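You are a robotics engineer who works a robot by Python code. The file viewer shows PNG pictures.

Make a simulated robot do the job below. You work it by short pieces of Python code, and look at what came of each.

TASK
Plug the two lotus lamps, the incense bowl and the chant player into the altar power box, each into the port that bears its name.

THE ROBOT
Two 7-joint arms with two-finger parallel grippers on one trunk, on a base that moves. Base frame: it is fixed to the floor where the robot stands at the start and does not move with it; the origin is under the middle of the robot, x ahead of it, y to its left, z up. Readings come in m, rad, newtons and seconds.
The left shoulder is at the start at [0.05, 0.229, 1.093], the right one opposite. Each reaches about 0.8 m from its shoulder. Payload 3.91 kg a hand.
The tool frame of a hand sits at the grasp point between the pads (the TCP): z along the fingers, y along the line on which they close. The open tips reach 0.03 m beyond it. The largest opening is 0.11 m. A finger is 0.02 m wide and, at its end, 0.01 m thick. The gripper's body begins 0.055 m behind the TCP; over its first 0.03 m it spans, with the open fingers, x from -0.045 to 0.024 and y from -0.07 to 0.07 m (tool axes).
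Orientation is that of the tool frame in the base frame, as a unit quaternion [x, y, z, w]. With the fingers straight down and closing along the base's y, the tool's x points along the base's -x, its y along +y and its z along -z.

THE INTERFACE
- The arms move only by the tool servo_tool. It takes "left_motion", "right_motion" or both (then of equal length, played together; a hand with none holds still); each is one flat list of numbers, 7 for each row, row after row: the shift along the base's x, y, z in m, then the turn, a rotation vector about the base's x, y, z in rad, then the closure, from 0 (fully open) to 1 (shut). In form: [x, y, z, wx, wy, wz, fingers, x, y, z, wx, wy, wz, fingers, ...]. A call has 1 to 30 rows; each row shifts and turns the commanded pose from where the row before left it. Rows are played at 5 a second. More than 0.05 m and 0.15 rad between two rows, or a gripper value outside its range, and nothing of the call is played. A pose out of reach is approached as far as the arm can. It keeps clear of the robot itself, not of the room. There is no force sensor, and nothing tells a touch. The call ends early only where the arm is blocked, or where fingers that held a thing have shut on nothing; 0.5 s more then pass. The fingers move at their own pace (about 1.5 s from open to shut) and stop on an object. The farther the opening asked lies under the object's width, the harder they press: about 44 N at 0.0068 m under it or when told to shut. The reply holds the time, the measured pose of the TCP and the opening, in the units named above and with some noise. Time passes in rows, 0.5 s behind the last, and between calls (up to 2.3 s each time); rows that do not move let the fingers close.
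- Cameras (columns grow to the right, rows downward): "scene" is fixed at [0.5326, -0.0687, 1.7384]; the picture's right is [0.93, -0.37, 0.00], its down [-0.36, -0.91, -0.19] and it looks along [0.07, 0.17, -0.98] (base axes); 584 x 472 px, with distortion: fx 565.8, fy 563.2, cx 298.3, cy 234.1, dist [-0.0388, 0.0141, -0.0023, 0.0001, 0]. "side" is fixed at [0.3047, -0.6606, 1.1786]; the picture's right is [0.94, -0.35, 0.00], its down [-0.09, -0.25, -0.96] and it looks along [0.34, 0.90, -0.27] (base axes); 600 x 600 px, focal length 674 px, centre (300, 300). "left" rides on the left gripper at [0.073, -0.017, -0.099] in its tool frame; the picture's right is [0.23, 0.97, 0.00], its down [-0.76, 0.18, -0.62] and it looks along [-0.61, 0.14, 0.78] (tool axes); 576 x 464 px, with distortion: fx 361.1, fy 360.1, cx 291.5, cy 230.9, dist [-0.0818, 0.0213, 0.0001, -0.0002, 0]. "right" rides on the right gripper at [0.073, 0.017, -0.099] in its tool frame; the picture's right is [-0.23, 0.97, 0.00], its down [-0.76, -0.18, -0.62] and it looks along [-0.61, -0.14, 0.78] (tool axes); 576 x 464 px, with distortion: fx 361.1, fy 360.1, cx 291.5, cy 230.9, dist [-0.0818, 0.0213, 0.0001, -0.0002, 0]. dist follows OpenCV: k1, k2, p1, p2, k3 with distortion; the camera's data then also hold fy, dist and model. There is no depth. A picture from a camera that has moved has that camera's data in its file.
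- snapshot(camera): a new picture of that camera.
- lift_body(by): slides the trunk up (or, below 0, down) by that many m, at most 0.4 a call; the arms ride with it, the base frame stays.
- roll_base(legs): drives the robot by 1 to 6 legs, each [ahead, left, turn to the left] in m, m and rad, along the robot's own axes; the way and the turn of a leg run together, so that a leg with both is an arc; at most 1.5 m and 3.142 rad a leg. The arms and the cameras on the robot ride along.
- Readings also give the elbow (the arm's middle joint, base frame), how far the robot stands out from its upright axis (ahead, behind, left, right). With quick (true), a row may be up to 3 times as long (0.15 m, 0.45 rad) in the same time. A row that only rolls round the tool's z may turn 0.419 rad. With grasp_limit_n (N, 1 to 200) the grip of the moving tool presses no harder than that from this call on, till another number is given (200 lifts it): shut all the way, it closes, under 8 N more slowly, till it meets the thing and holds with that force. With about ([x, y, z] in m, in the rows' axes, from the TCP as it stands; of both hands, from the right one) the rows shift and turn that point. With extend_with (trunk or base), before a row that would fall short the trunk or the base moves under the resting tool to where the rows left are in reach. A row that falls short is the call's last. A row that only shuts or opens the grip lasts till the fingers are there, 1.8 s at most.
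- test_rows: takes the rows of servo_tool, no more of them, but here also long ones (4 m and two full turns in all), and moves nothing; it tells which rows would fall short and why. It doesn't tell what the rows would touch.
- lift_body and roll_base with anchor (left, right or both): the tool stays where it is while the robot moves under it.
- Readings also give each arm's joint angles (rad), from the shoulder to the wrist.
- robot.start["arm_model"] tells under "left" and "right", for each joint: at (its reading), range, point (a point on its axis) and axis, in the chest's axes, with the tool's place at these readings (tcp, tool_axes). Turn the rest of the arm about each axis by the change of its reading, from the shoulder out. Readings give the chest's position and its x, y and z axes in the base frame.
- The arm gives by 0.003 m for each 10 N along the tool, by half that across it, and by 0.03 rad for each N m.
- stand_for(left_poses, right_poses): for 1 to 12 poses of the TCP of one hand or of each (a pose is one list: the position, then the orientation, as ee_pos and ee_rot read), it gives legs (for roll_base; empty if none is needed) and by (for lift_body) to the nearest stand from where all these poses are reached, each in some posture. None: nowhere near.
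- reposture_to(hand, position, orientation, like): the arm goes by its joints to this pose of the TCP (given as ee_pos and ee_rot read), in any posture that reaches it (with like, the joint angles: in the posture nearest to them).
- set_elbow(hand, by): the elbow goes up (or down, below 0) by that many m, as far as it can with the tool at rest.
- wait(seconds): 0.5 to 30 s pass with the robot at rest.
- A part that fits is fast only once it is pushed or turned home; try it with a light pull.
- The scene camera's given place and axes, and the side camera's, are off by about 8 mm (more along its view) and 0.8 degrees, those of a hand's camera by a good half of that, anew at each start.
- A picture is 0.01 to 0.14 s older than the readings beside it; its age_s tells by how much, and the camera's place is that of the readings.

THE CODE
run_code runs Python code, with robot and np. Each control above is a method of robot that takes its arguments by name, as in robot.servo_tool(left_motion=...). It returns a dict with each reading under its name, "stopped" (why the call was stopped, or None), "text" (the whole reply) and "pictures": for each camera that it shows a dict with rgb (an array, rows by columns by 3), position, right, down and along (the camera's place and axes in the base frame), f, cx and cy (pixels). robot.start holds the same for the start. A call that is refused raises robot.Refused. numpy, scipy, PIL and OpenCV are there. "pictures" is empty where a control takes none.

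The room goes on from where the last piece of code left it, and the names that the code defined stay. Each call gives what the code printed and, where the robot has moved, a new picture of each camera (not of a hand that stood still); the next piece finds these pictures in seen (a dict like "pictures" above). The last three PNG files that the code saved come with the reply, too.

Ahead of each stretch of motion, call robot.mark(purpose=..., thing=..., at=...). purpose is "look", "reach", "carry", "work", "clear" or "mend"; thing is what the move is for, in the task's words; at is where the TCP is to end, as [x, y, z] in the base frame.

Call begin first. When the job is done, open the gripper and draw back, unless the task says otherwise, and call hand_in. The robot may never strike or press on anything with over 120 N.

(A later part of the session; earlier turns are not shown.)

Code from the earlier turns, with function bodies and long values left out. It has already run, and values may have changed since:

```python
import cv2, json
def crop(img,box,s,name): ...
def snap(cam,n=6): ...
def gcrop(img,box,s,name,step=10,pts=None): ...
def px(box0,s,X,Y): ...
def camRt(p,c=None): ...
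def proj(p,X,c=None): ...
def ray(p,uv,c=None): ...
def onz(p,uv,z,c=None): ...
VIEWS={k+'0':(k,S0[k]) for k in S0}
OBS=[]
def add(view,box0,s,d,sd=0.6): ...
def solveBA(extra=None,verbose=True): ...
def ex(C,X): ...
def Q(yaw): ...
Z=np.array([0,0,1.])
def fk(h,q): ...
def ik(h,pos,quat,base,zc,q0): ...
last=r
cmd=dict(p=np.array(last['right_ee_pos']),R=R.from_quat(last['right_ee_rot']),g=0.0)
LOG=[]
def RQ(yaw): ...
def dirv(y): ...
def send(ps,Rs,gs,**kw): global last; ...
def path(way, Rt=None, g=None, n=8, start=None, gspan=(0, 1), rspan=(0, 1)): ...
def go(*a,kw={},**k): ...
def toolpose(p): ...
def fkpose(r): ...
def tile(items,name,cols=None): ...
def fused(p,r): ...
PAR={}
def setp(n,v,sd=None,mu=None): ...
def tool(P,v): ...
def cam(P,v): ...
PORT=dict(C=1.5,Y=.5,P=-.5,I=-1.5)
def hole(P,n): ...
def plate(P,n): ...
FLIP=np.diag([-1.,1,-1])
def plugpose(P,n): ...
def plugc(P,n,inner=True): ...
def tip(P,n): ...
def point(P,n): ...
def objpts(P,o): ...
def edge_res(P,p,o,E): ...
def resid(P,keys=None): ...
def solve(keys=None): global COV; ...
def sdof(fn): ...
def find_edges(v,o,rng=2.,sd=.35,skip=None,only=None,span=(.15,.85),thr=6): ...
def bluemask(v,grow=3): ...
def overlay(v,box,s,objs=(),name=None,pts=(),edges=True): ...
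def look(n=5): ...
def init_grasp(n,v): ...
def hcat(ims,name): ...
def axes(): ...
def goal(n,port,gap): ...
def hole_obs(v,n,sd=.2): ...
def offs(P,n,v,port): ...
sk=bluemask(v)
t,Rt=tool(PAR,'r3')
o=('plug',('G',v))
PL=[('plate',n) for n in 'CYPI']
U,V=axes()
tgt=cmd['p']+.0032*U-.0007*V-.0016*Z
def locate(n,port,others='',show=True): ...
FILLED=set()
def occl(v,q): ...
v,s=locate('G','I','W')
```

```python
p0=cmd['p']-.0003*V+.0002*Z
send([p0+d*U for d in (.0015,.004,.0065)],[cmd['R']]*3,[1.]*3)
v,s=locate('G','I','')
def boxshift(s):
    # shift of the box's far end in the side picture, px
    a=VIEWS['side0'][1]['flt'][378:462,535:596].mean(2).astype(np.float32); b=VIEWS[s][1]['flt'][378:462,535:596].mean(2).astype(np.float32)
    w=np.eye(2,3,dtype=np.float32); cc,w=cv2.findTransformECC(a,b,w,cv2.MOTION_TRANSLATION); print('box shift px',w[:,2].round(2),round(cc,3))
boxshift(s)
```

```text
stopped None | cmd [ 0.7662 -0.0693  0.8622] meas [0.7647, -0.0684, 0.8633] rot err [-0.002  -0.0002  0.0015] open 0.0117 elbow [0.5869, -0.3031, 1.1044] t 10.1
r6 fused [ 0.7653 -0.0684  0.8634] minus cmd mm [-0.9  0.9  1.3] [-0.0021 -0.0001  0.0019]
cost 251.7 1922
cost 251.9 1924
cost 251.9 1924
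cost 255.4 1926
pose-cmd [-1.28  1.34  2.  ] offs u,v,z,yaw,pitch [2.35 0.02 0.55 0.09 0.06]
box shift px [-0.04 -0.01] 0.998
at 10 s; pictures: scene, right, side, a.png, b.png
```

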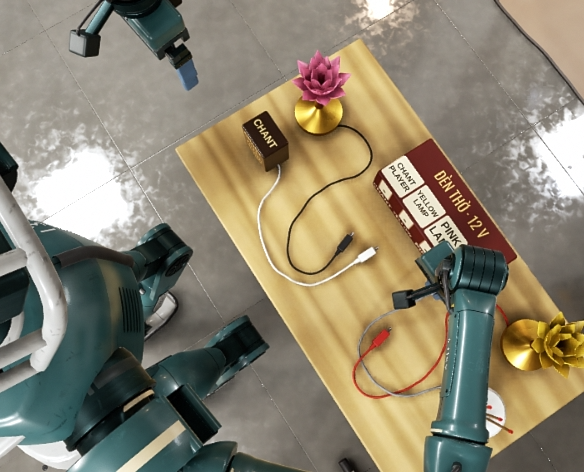

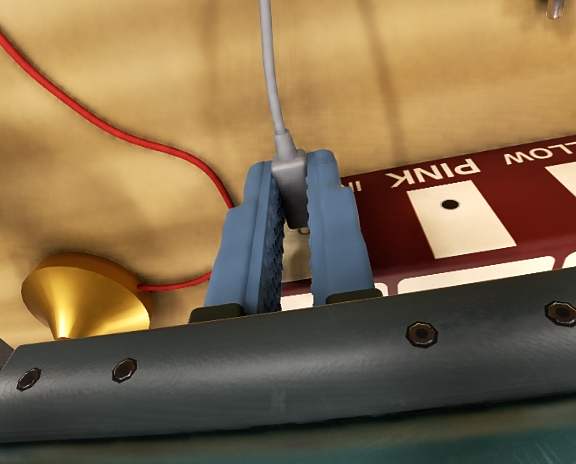

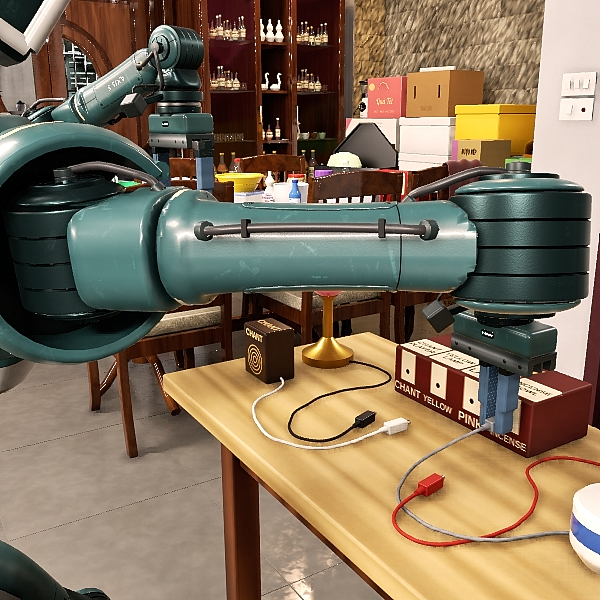

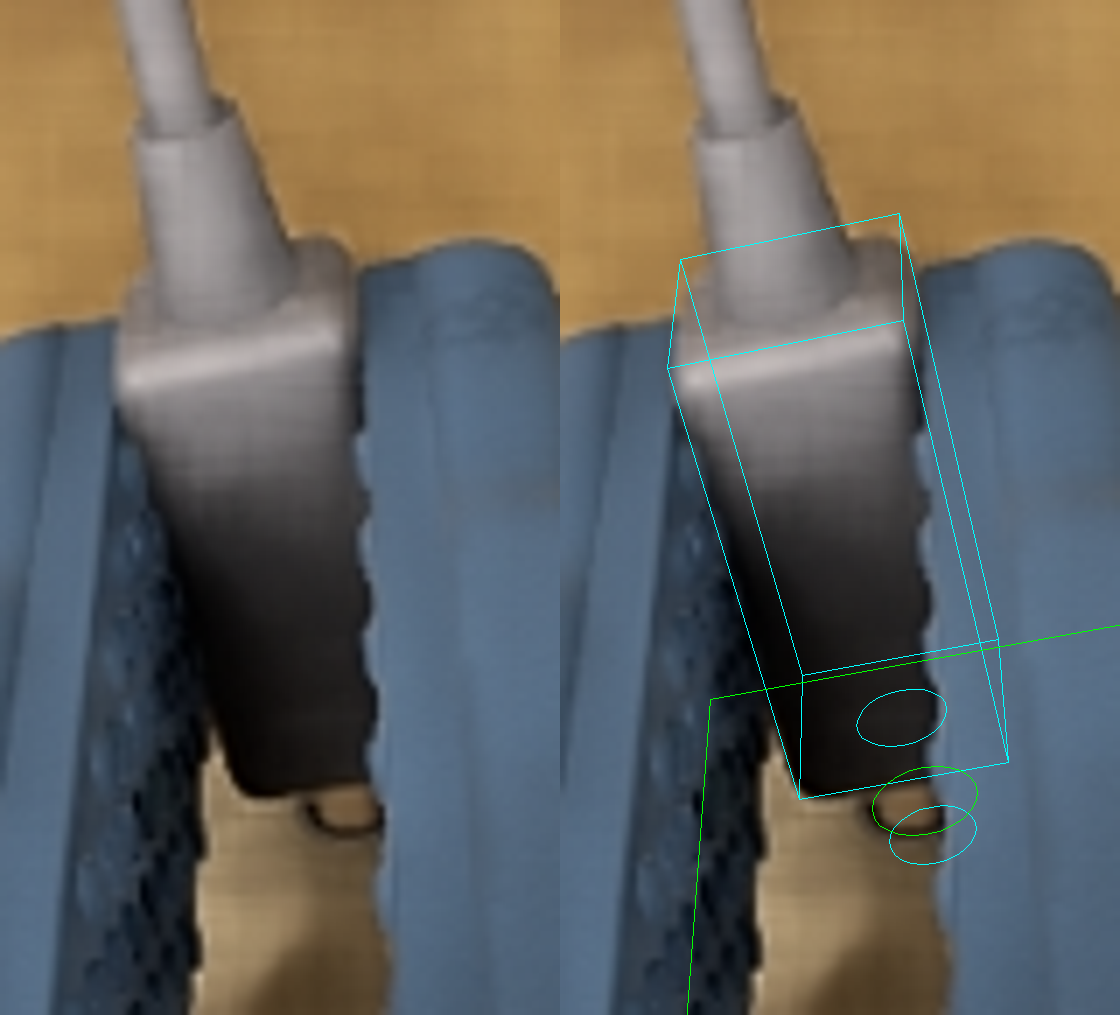

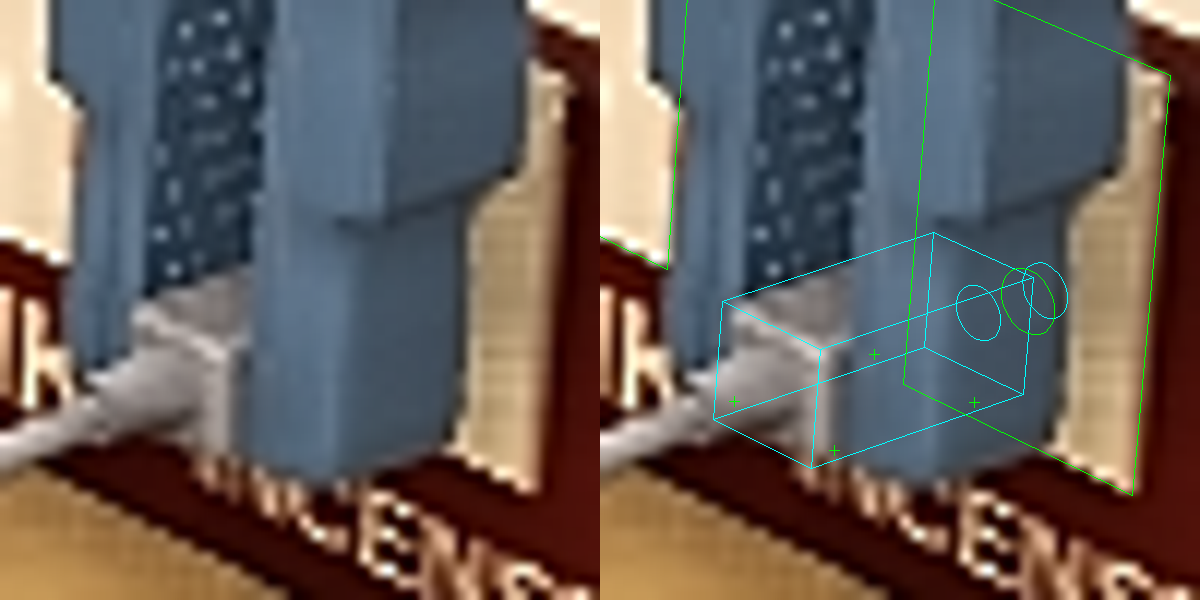

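```python
p0=cmd['p']-.0003*Z
send([p0+d*U for d in (.0025,.0055,.008,.009)],[cmd['R']]*4,[1.]*4)
v,s=locate('G','I',''); boxshift(s)
```

```text
stopped None | cmd [ 0.775  -0.0675  0.8619] meas [0.7706, -0.0673, 0.8638] rot err [-0.0008  0.008   0.0035] open 0.0117 elbow [0.5882, -0.2979, 1.105] t 11.1
r7 fused [ 0.7711 -0.0673  0.8635] minus cmd mm [-3.9  0.3  1.6] [-0.0013  0.0086  0.0041]
cost 264.9 1992
cost 265.1 1993
cost 265.0 1993
cost 269.4 1995
pose-cmd [-4.57  1.22  2.48] offs u,v,z,yaw,pitch [ 7.85  0.03  0.5   0.25 -0.42]
box shift px [-0.03  0.01] 0.997
at 11 s; pictures: scene, right, side, a.png, b.png
```

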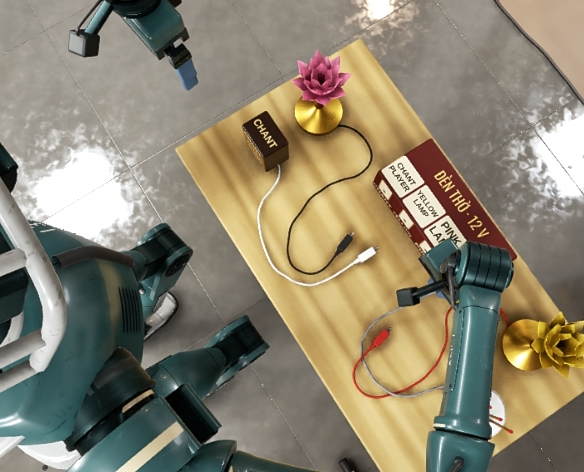

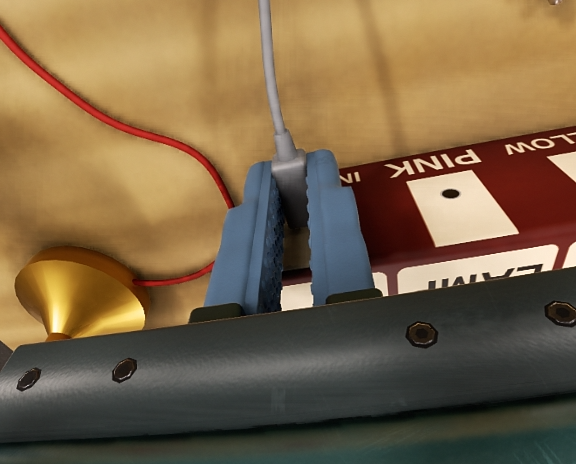

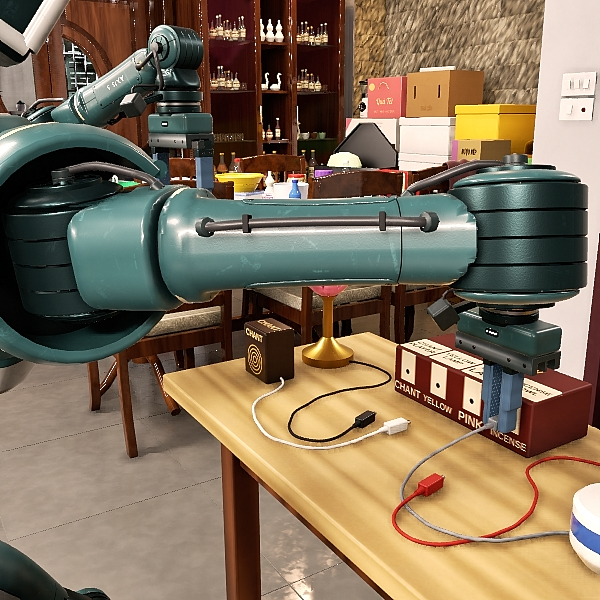

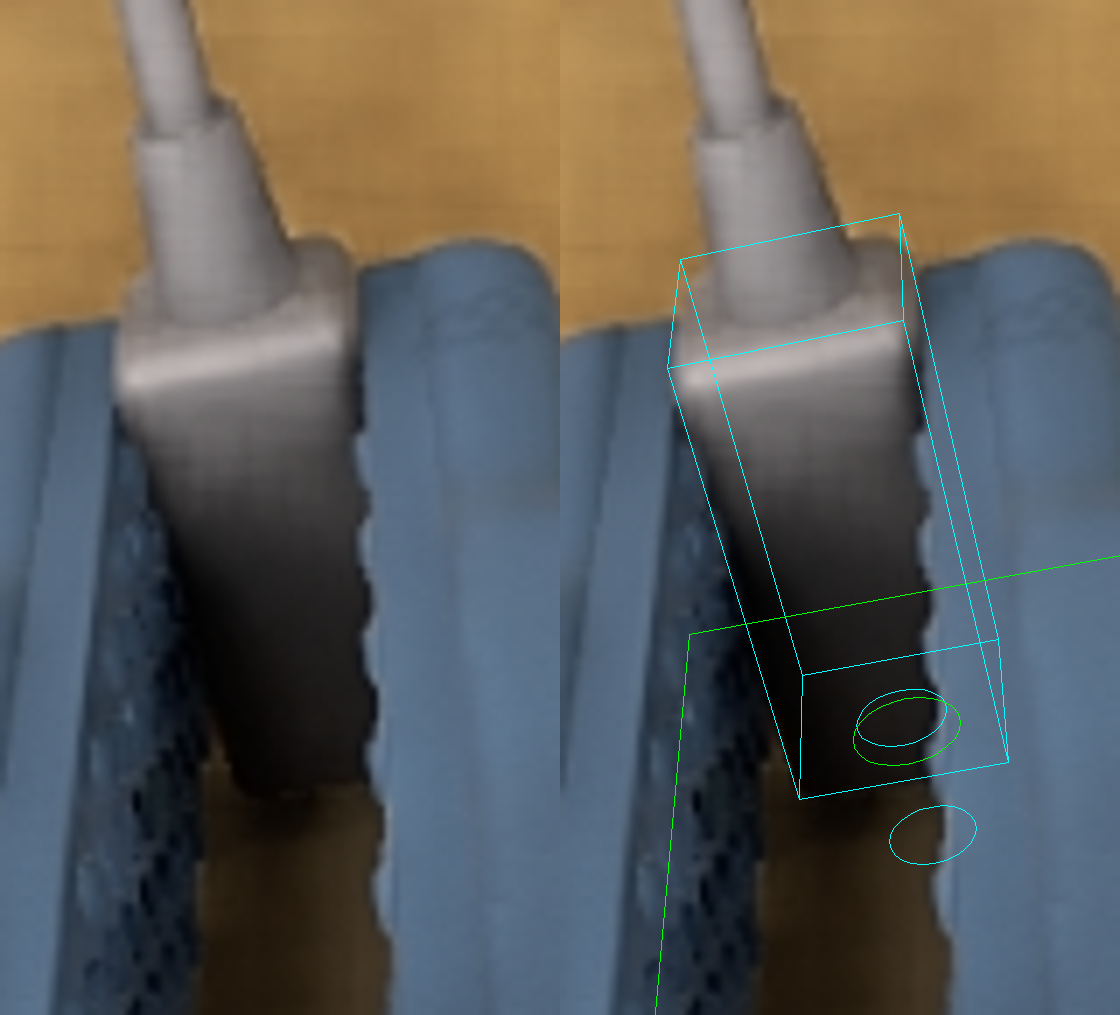

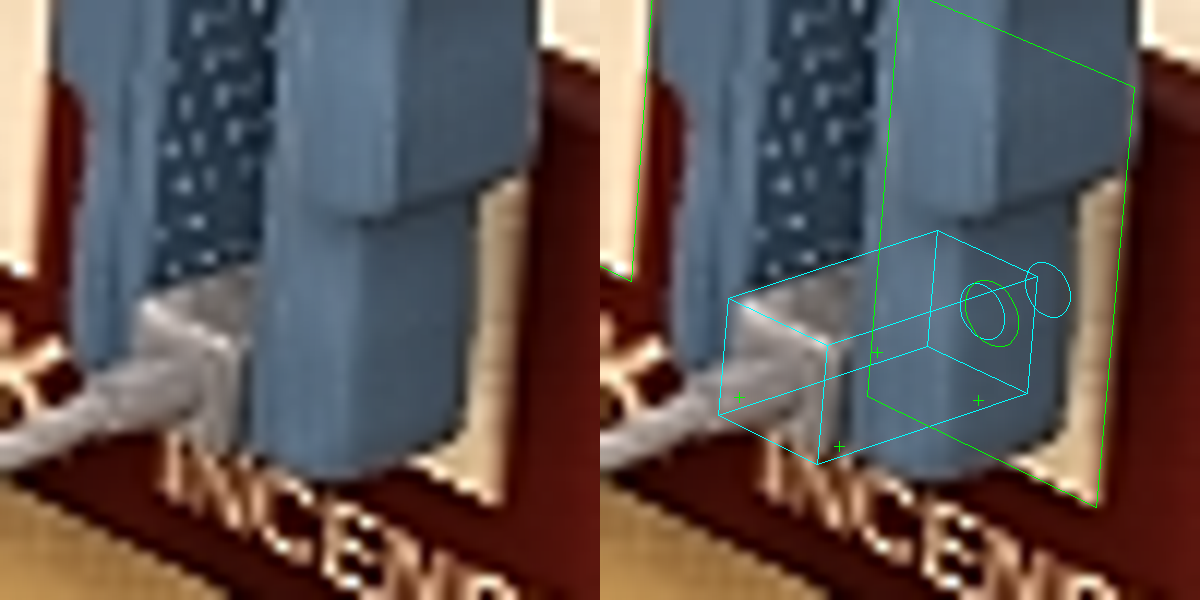

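```python
p0=cmd['p']-.0004*Z
send([p0+d*U for d in (.0015,.003)],[cmd['R']]*2,[1.]*2)
v,s=locate('G','I',''); boxshift(s)
for c_,r_ in LOG[-5:]: print(c_['p'].round(4),r_['right_joint angles'],r_['chest position'],r_['chest axes'][2],r_['robot x, y, heading'],r_['left_ee_pos'])
```

```text
stopped None | cmd [ 0.778  -0.0669  0.8615] meas [0.7708, -0.0673, 0.8639] rot err [-0.0052  0.0115  0.0074] open 0.0117 elbow [0.5909, -0.2974, 1.1052] t 11.7
r8 fused [ 0.7712 -0.0671  0.8639] minus cmd mm [-6.8 -0.2  2.4] [-0.0046  0.0134  0.0069]
cost 296.0 2062
cost 277.3 2062
cost 277.3 2062
cost 281.4 2064
pose-cmd [-7.22  1.26  2.91] offs u,v,z,yaw,pitch [ 8.06  0.08  0.4   0.34 -0.72]
box shift px [-0.02  0.02] 0.997
[ 0.7565 -0.0702  0.8636] [1.667, 0.988, -1.803, 1.679, -1.539, 1.412, -2.328] [0.2035, 0.065, 1.0874] [0.0, 0.0, 1.0] [0.2, 0.0631, 0.33] [0.4997, 0.3575, 1.0826]
[ 0.7598 -0.0703  0.862 ] [1.662, 0.981, -1.803, 1.665, -1.538, 1.408, -2.335] [0.2036, 0.065, 1.0874] [0.0001, 0.0, 1.0] [0.2, 0.0631, 0.33] [0.4998, 0.3576, 1.0826]
[ 0.7662 -0.0693  0.8622] [1.658, 0.965, -1.799, 1.632, -1.531, 1.414, -2.351] [0.2033, 0.0642, 1.0877] [-0.0012, -0.0001, 1.0] [0.1999, 0.0631, 0.33] [0.4984, 0.3593, 1.0832]
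[ 0.775  -0.0675  0.8619] [1.682, 0.946, -1.834, 1.597, -1.501, 1.403, -2.375] [0.2028, 0.0642, 1.0873] [-0.0017, -0.0001, 1.0] [0.1999, 0.0631, 0.33] [0.4979, 0.3595, 1.0834]
[ 0.778  -0.0669  0.8615] [1.681, 0.939, -1.834, 1.588, -1.497, 1.408, -2.381] [0.2029, 0.0642, 1.0872] [-0.0025, -0.0002, 1.0] [0.1999, 0.0631, 0.33] [0.4984, 0.3565, 1.0837]
at 12 s; pictures: scene, side, a.png, b.png
```

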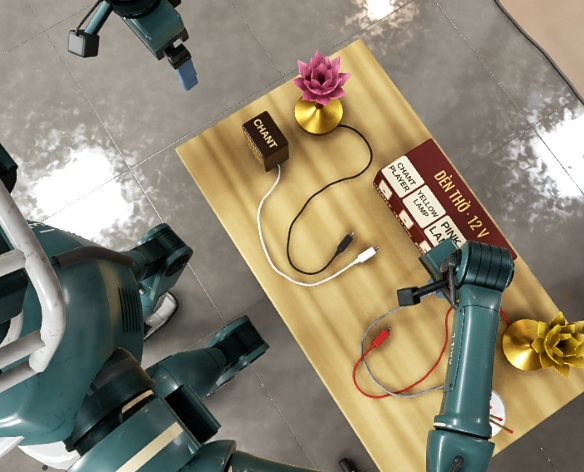

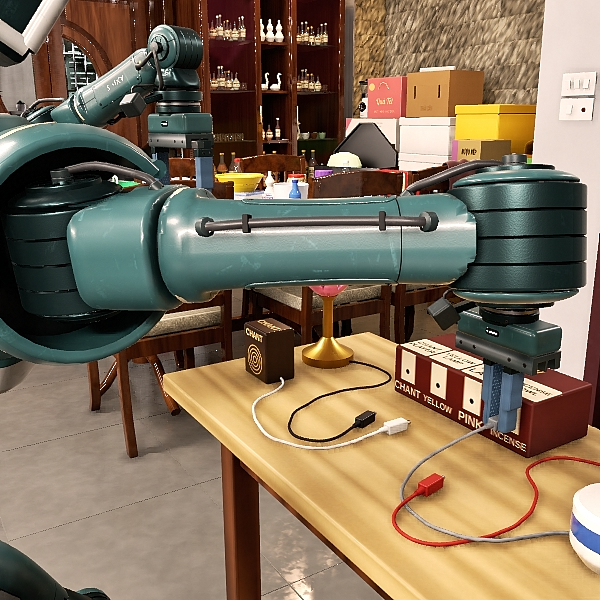

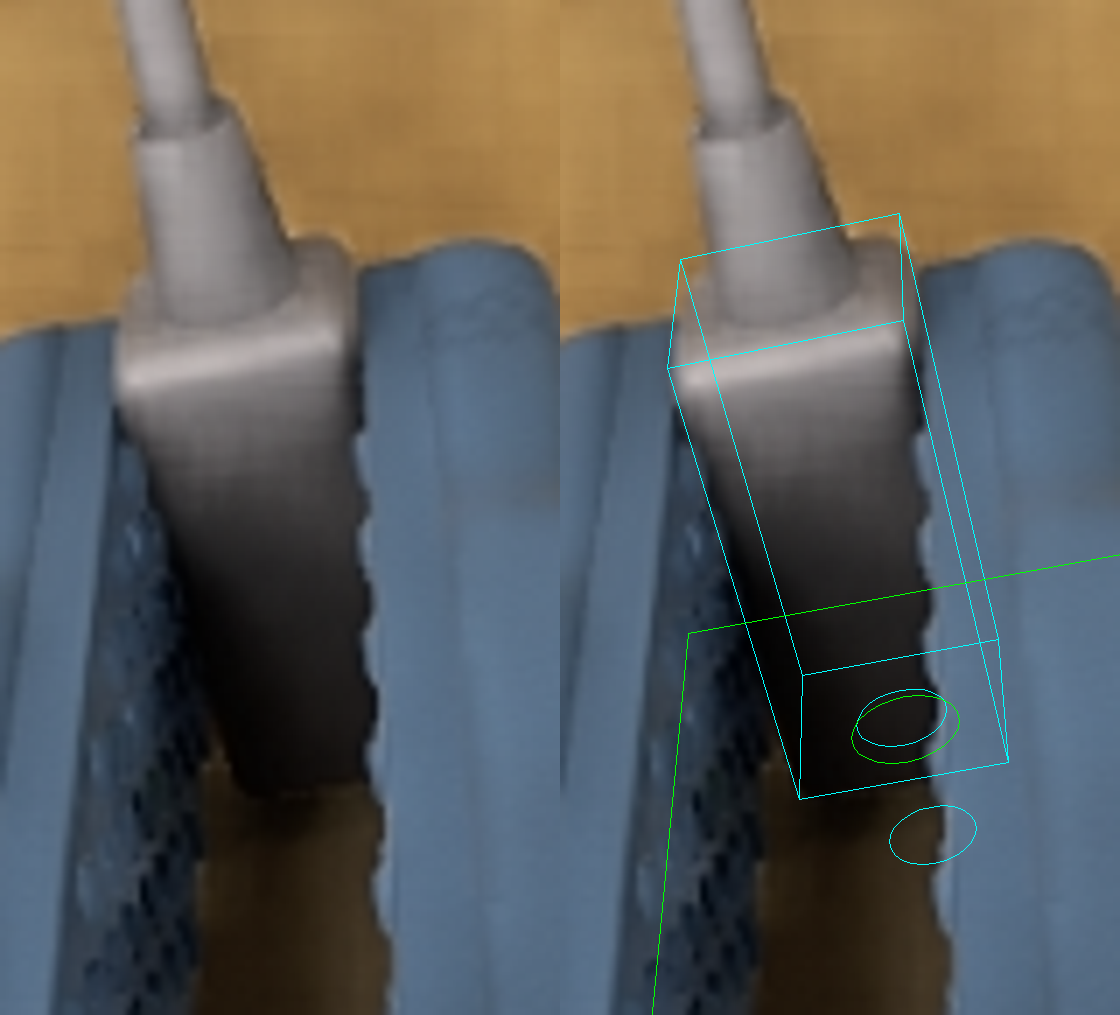

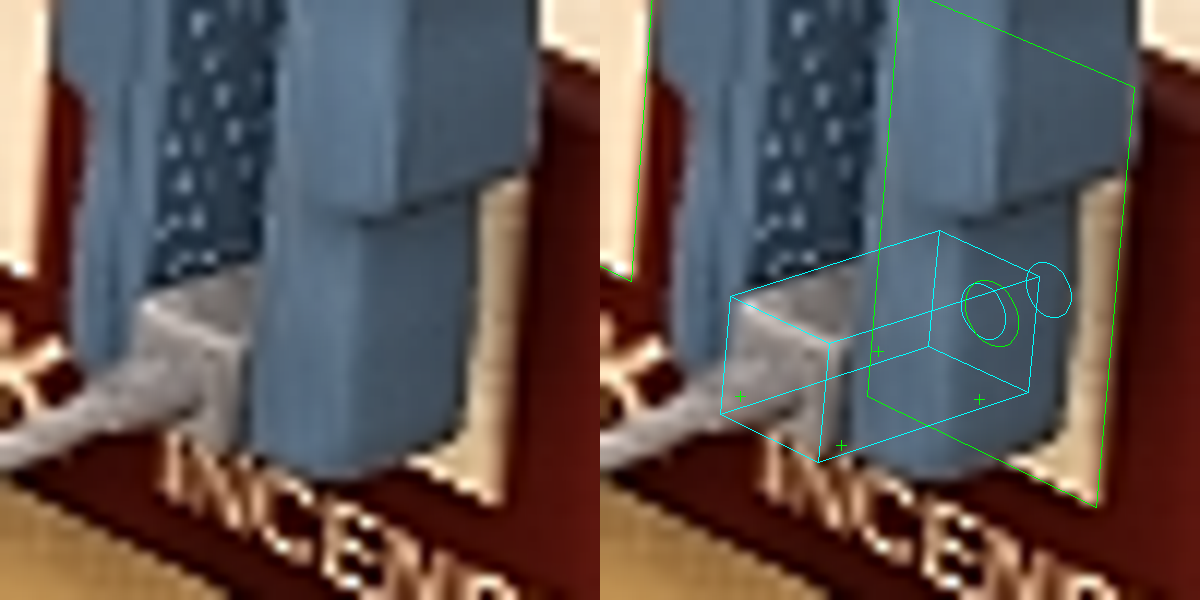

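```python
tgt=cmd['p']-.0092*U+.0012*Z
robot.mark(purpose="work",thing="incense bowl's plug",at=tgt.tolist())
go([tgt],n=3)
v,s=locate('G','I',''); boxshift(s); print(last['chest axes'][2])
```

```text
stopped None | cmd [ 0.7689 -0.0687  0.8627] meas [0.7703, -0.0674, 0.8636] rot err [ 0.0006 -0.006   0.0035] open 0.0117 elbow [0.5856, -0.3002, 1.1015] t 12.5
r9 fused [ 0.7698 -0.067   0.8633] minus cmd mm [0.9 1.8 0.6] [ 0.0004 -0.0044  0.0042]
cost 290.3 2132
cost 289.9 2131
cost 289.9 2131
cost 293.9 2133
pose-cmd [1.27 1.21 1.48] offs u,v,z,yaw,pitch [ 7.81 -0.01  0.64  0.23  0.31]
box shift px [-0.02 -0.  ] 0.997
[0.0002, 0.0001, 1.0]
at 13 s; pictures: scene, side, a.png, b.png
```

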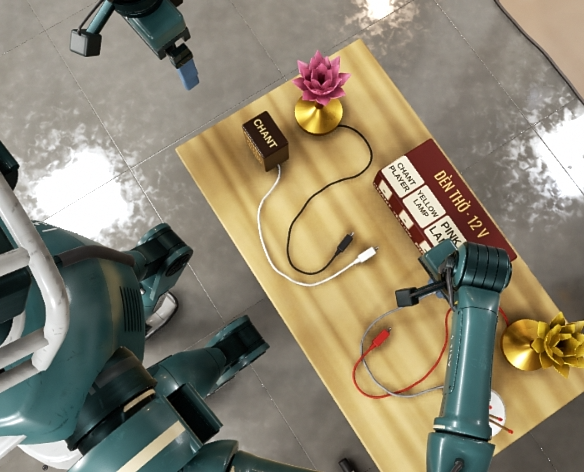

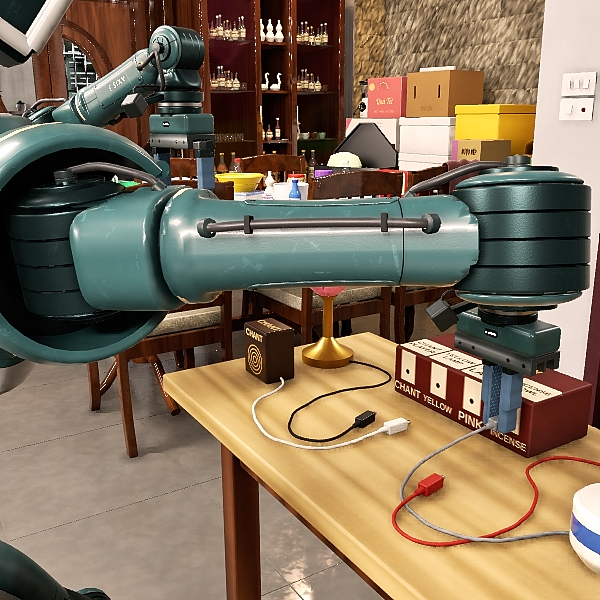

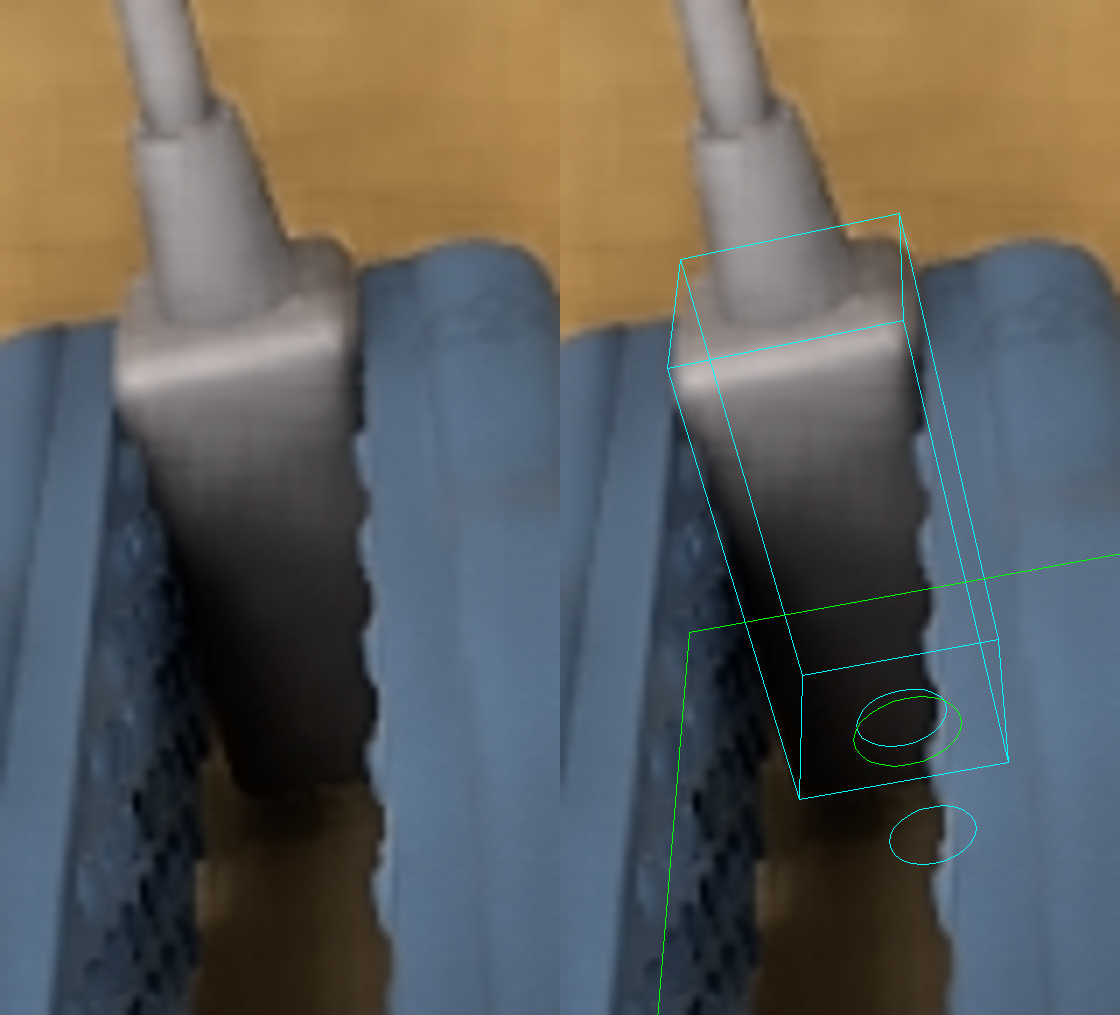

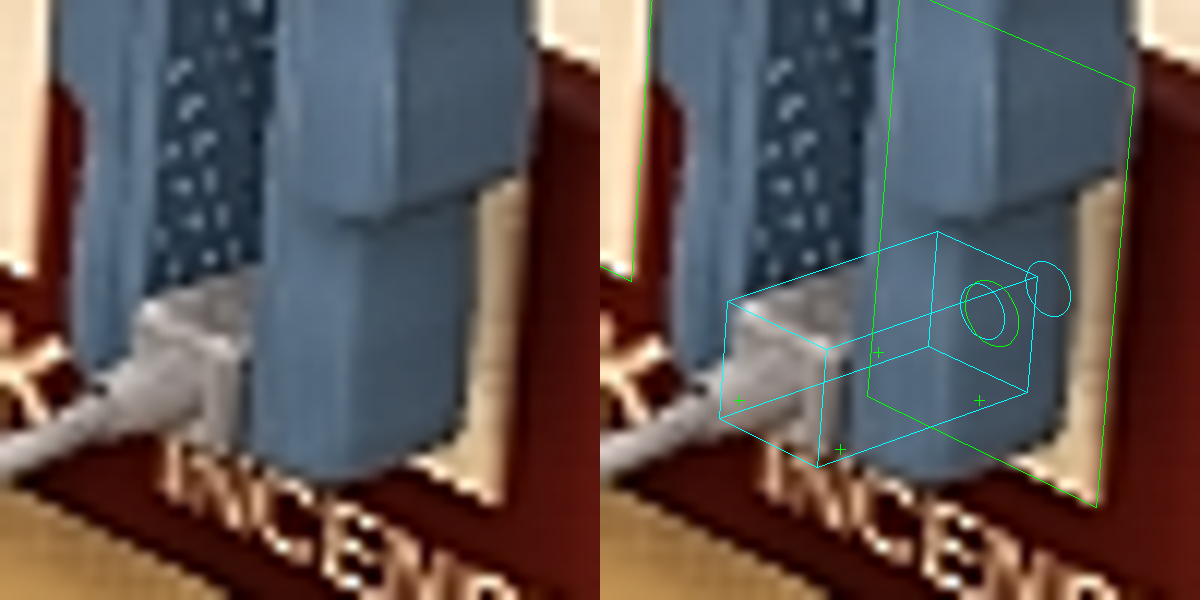

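```python
go([cmd['p']-.0012*U],n=1)
v,s=locate('G','I','',show=False); boxshift(s); print(last['chest axes'][2])
```

```text
stopped None | cmd [ 0.7678 -0.069   0.8627] meas [0.7701, -0.0674, 0.8635] rot err [-0.001  -0.0101  0.0015] open 0.0117 elbow [0.5872, -0.3036, 1.1036] t 12.9
r10 fused [ 0.7696 -0.0673  0.8635] minus cmd mm [1.8 1.6 0.8] [-0.0012 -0.0089  0.0017]
cost 302.5 2201
cost 301.1 2200
cost 301.1 2200
cost 305.0 2202
pose-cmd [2.14 1.27 1.59] offs u,v,z,yaw,pitch [ 7.59 -0.07  0.86  0.08  0.56]
box shift px [-0.02  0.  ] 0.997
[0.0003, 0.0001, 1.0]
at 13 s; pictures: scene, side
```

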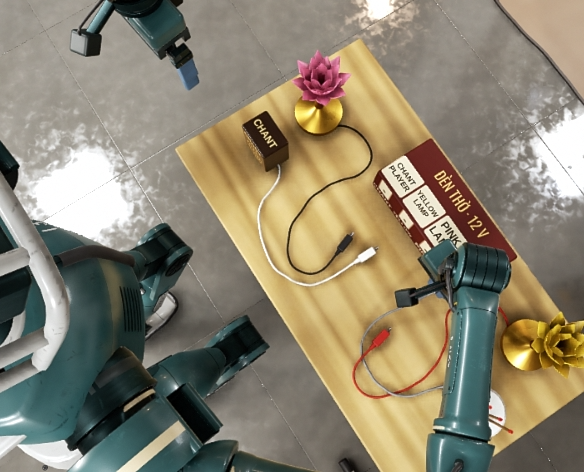

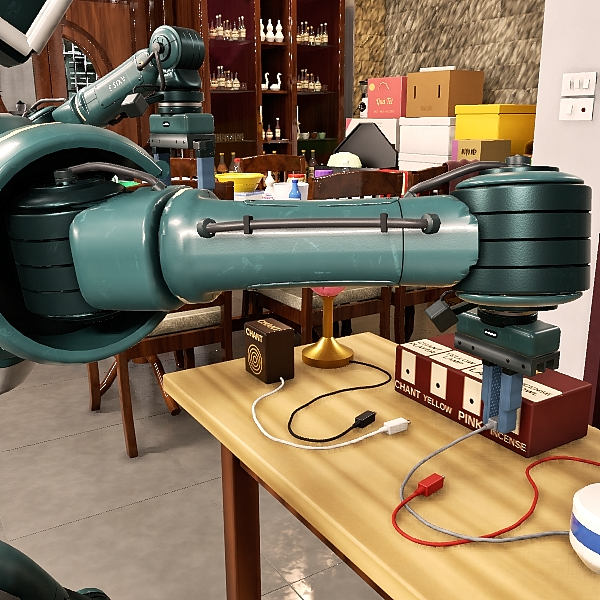

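```python
FILLED.add('I')
G28=1-.028/.11
def release(thing):
    U,V=axes(); p=cmd['p']+.0018*U
    robot.mark(purpose="clear",thing=thing,at=p.tolist())
    send([p,p],[cmd['R']]*2,[1.,G28])
release("incense bowl's plug")
a=PAR['p_K']; tgt=np.array([a[0],a[1],PAR['zt'][0]+.0325])-.002*dirv(a[2])
robot.mark(purpose="reach",thing="pink lotus lamp's plug",at=tgt.tolist())
ps,Rs,gs=path([cmd['p']+.04*Z,cmd['p']+.05*Z-.01*U,tgt+.085*Z,tgt+.05*Z,tgt],RQ(a[2]),G28,n=14,rspan=(.15,.8))
print(np.array(ps).round(3))
send(ps,Rs,gs)
v,s=look()
```

```text
stopped None | cmd [ 0.7695 -0.0686  0.8627] meas [0.7696, -0.0671, 0.8632] rot err [ 0.0044 -0.0036  0.0035] open 0.0274 elbow [0.5884, -0.304, 1.1024] t 13.6
[[ 0.769 -0.069  0.87 ]
 [ 0.767 -0.067  0.882]
 [ 0.76  -0.061  0.893]
 [ 0.749 -0.049  0.9  ]
 [ 0.735 -0.034  0.904]
 [ 0.721 -0.017  0.904]
 [ 0.707  0.     0.903]
 [ 0.693  0.017  0.899]
 [ 0.68   0.033  0.892]
 [ 0.669  0.047  0.881]
 [ 0.663  0.055  0.866]
 [ 0.661  0.058  0.851]
 [ 0.66   0.059  0.839]
 [ 0.66   0.059  0.832]]
stopped None | cmd [0.6601 0.0587 0.832 ] meas [0.6609, 0.0623, 0.8324] rot err [ 0.0039  0.0011 -0.0006] open 0.0274 elbow [0.6214, -0.2312, 1.09] t 16.9
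r11 fused [0.6605 0.0624 0.8317] minus cmd mm [ 0.4  3.7 -0.3] [ 0.0028  0.0015 -0.0003]
at 17 s; pictures: scene, right, side
```

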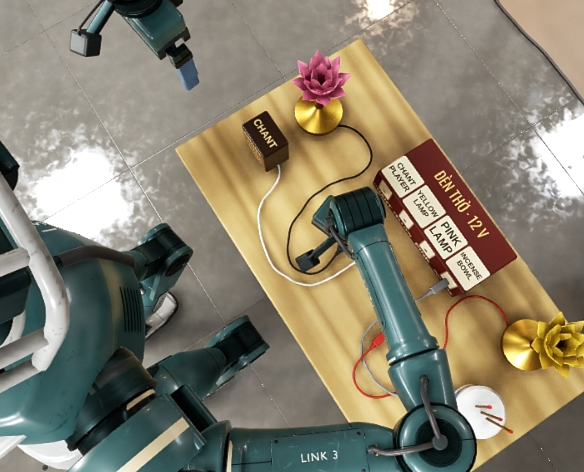

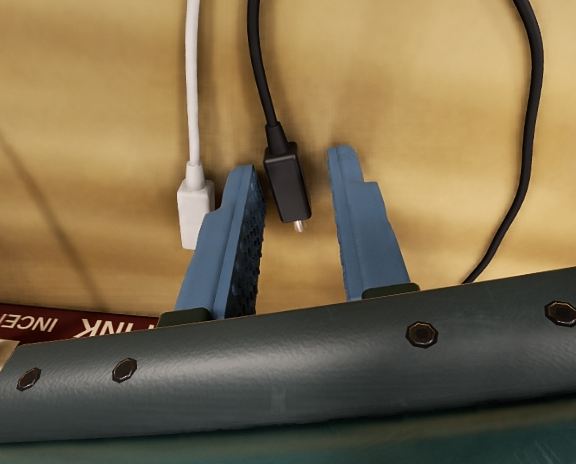

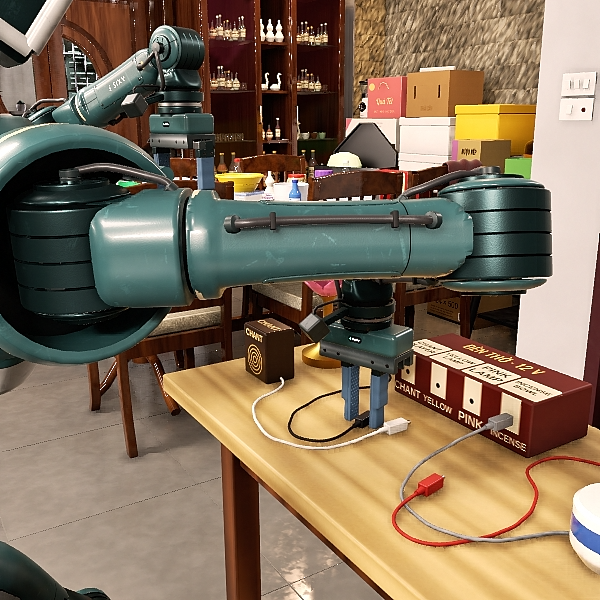

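```python
sk=bluemask(v)
for rng in (4,2):
    for n in 'KW': find_edges(v,('plug',n),rng,.4,sk)
    solve(['t_'+v])
t,Rt=tool(PAR,v); print(PAR['t_'+v].round(4),t,Rt.T@(plugpose(PAR,'K')[0]-t))
def seated(n,port,views):
    U,V=axes(); k=n+'in'
    if 'p_'+k not in PAR: setp('p_'+k,[*(hole(PAR,port)-.0155*U),0,0,PAR['box'][3]],[.003,.003,.003,.03,.03,.03])
    for rng in (2,1.5):
        for w in views: find_edges(w,('plug',k),rng*(1.5 if w[0]=='r' else 1),.4,bluemask(w,2))
        solve(['p_'+k])
    def f(P):
        t,Rm=plugpose(P,k); d=t-hole(P,port); return np.array([d@U*1e3,d@V*1e3,d[2]*1e3,np.degrees(Rm[:,0]@V),np.degrees(Rm[2,0])])
    print(n,'centre from hole',*sdof(f))
q,_=snap('scene'); VIEWS['c11']=('scene',q)
seated('G','I',[s,'c11'])
hcat([overlay(s,(480,400,525,445),13),overlay(s,(480,400,525,445),13,[('plug','Gin')]+PL)],'a.png')
hcat([overlay('c11',(420,265,465,310),13),overlay('c11',(420,265,465,310),13,[('plug','Gin')]+PL)],'b.png')
overlay(v,(165,115,345,260),6,[('plug','K'),('plug','W')],'c.png');
```

```text
cost 379.8 2289
cost 335.2 2276
[ 0.     -0.0004  0.0001 -0.      0.      0.0008] [0.66053618 0.06203003 0.83188215] [ 8.23274788e-05 -2.72674192e-03  2.62582521e-02]
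cost 350.0 2341
cost 350.5 2341
G centre from hole [-15.8385  -0.4056   0.3085   0.2302   1.3611] [0.5182 0.3192 0.3397 1.285  1.5502]
at 17 s; pictures: a.png, b.png, c.png
```

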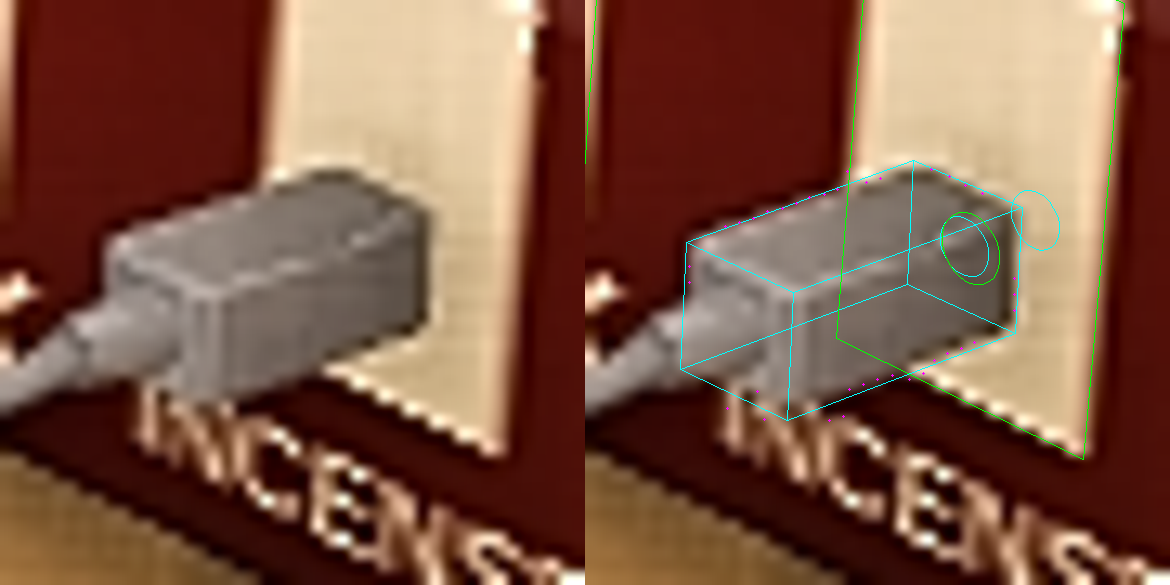

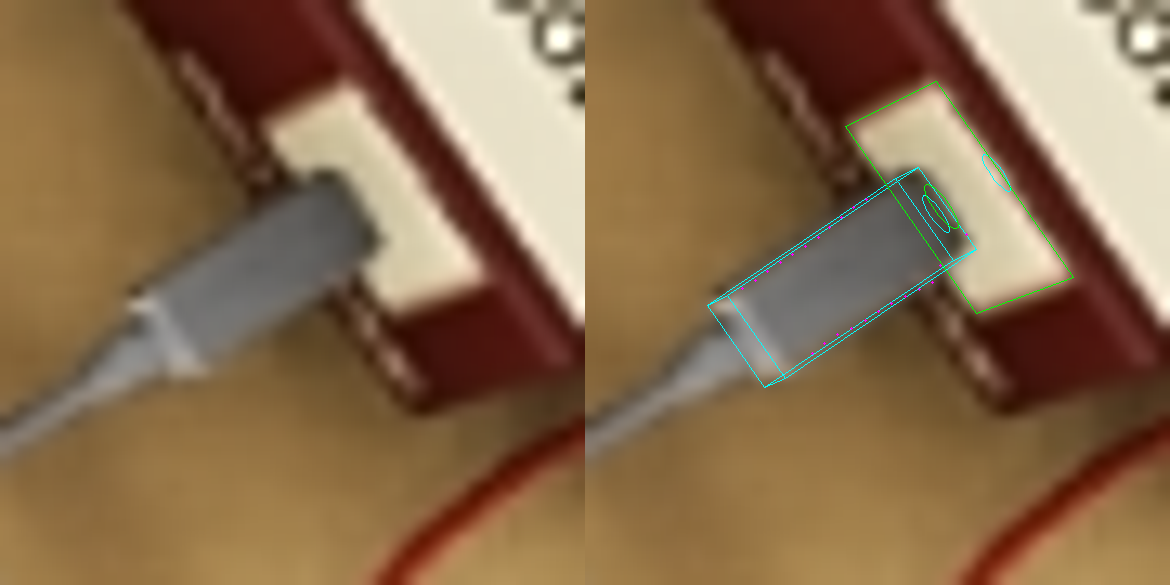

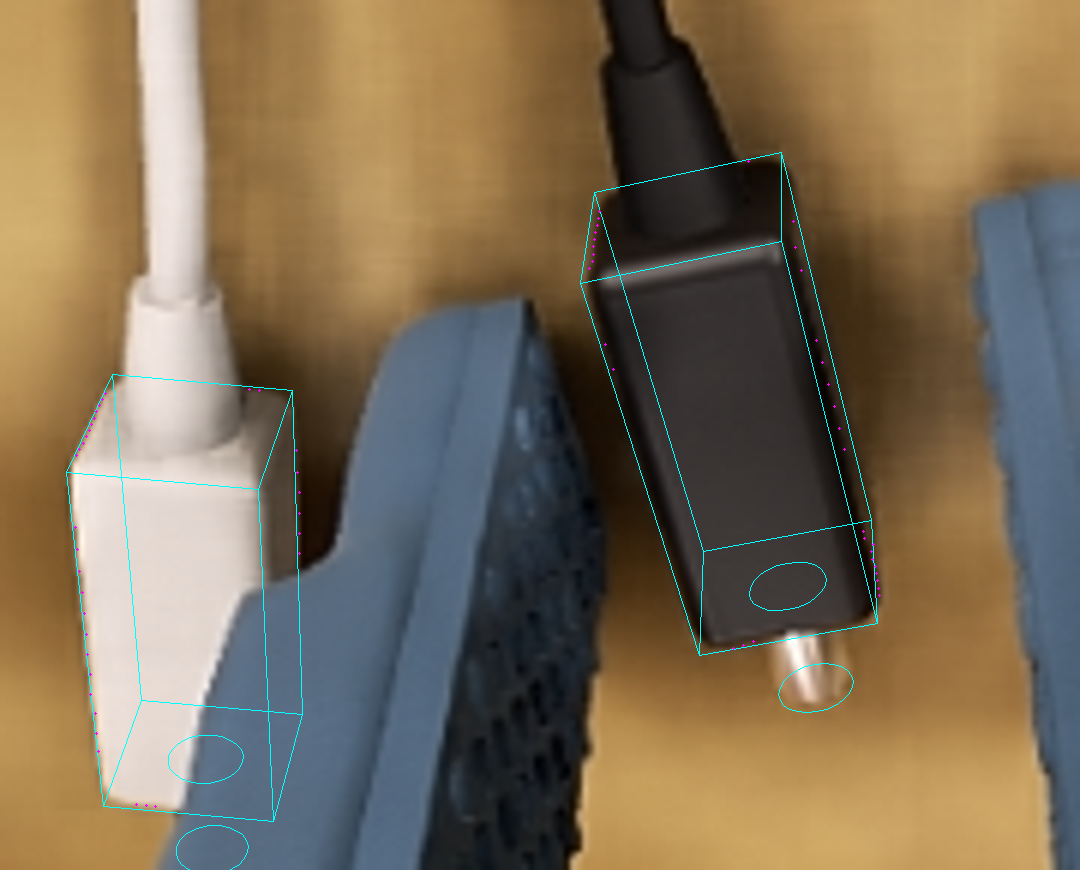

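```python
def grip(n,v,thing):
    t,Rt=tool(PAR,v); cmd['p']=t.copy(); tp,Rp=plugpose(PAR,n); yaw=np.arctan2(Rp[1,0],Rp[0,0]); tgt=tp-.002*dirv(yaw)+.0256*Z
    robot.mark(purpose="reach",thing=thing,at=tgt.tolist())
    send([tgt,tgt],[RQ(yaw)]*2,[cmd['g']+.03,1.])
grip('K',v,"pink lotus lamp's plug")
v,s=look(); sk=bluemask(v)
for rng in (4,2):
    find_edges(v,('plug','W'),rng,.4,sk); solve(['t_'+v])
print(PAR['t_'+v].round(4)); init_grasp('K',v); o=('plug',('K',v))
hcat([overlay(v,(255,115,335,260),7),overlay(v,(255,115,335,260),7,[o])],'a.png')
```

```text
stopped None | cmd [0.6601 0.0587 0.8312] meas [0.6586, 0.058, 0.83] rot err [ 0.0044 -0.0009  0.0019] open 0.0115 elbow [0.6202, -0.2338, 1.0914] t 17.6
r12 fused [0.6586 0.0587 0.8303] minus cmd mm [-1.5 -0.  -0.9] [0.0034 0.0011 0.0019]
cost 403.2 2384
cost 355.8 2384
[ 0.0011 -0.0004  0.0001 -0.0001 -0.0001 -0.    ]
grasp prior [-0.0025  0.0001  0.0248] [-0.0033  0.0008 -0.0019]
at 18 s; pictures: scene, right, side, a.png
```

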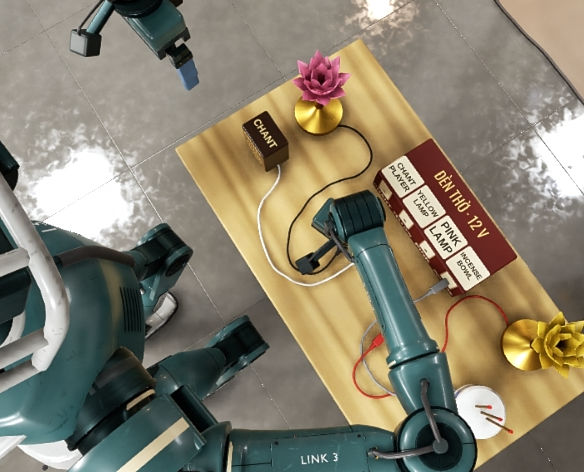

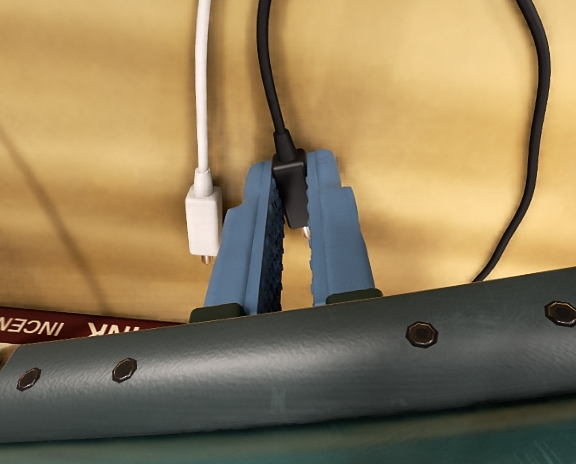

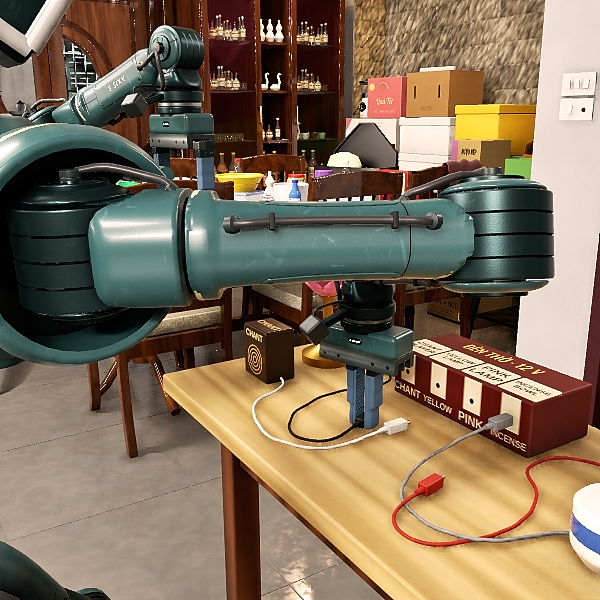

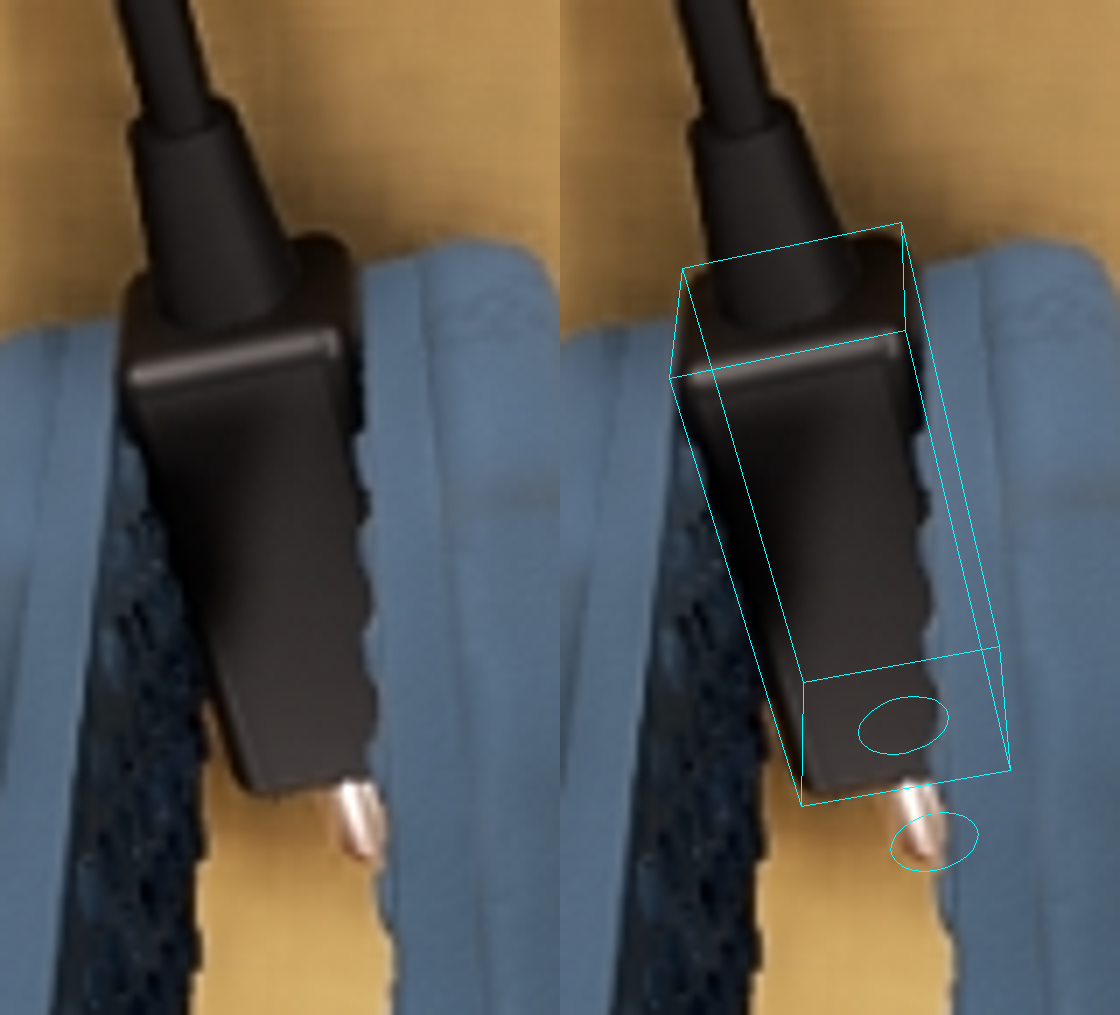

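```python
setp('g_K',[-.002,0,.025,0,0,0],[.0006,.0004,.0005,.01,.02,.01])
U,V=axes(); tgt,Rt=goal('K','P',.0045); tgt=tgt-.001*Z
robot.mark(purpose="carry",thing="pink lotus lamp's plug",at=tgt.tolist())
go([cmd['p']+.045*Z+.005*U,tgt-.03*U+.006*Z,tgt-.02*U,tgt],Rt,n=10,rspan=(.1,.85))
v,s=locate('K','P','W')
```

```text
stopped None | cmd [ 0.7463 -0.0107  0.8627] meas [0.7473, -0.0122, 0.8637] rot err [-0.0016 -0.0042  0.0029] open 0.0115 elbow [0.6022, -0.2708, 1.1029] t 20.7
r13 fused [ 0.7473 -0.0118  0.8635] minus cmd mm [ 1.  -1.   0.8] [-0.0025 -0.003   0.0039]
cost 450.7 2511
cost 373.4 2504
cost 373.4 2504
cost 376.5 2506
pose-cmd [ 0.14 -1.4   1.39] offs u,v,z,yaw,pitch [-4.33 -1.36  0.41  0.22  0.05]
at 21 s; pictures: scene, right, side, a.png, b.png
```

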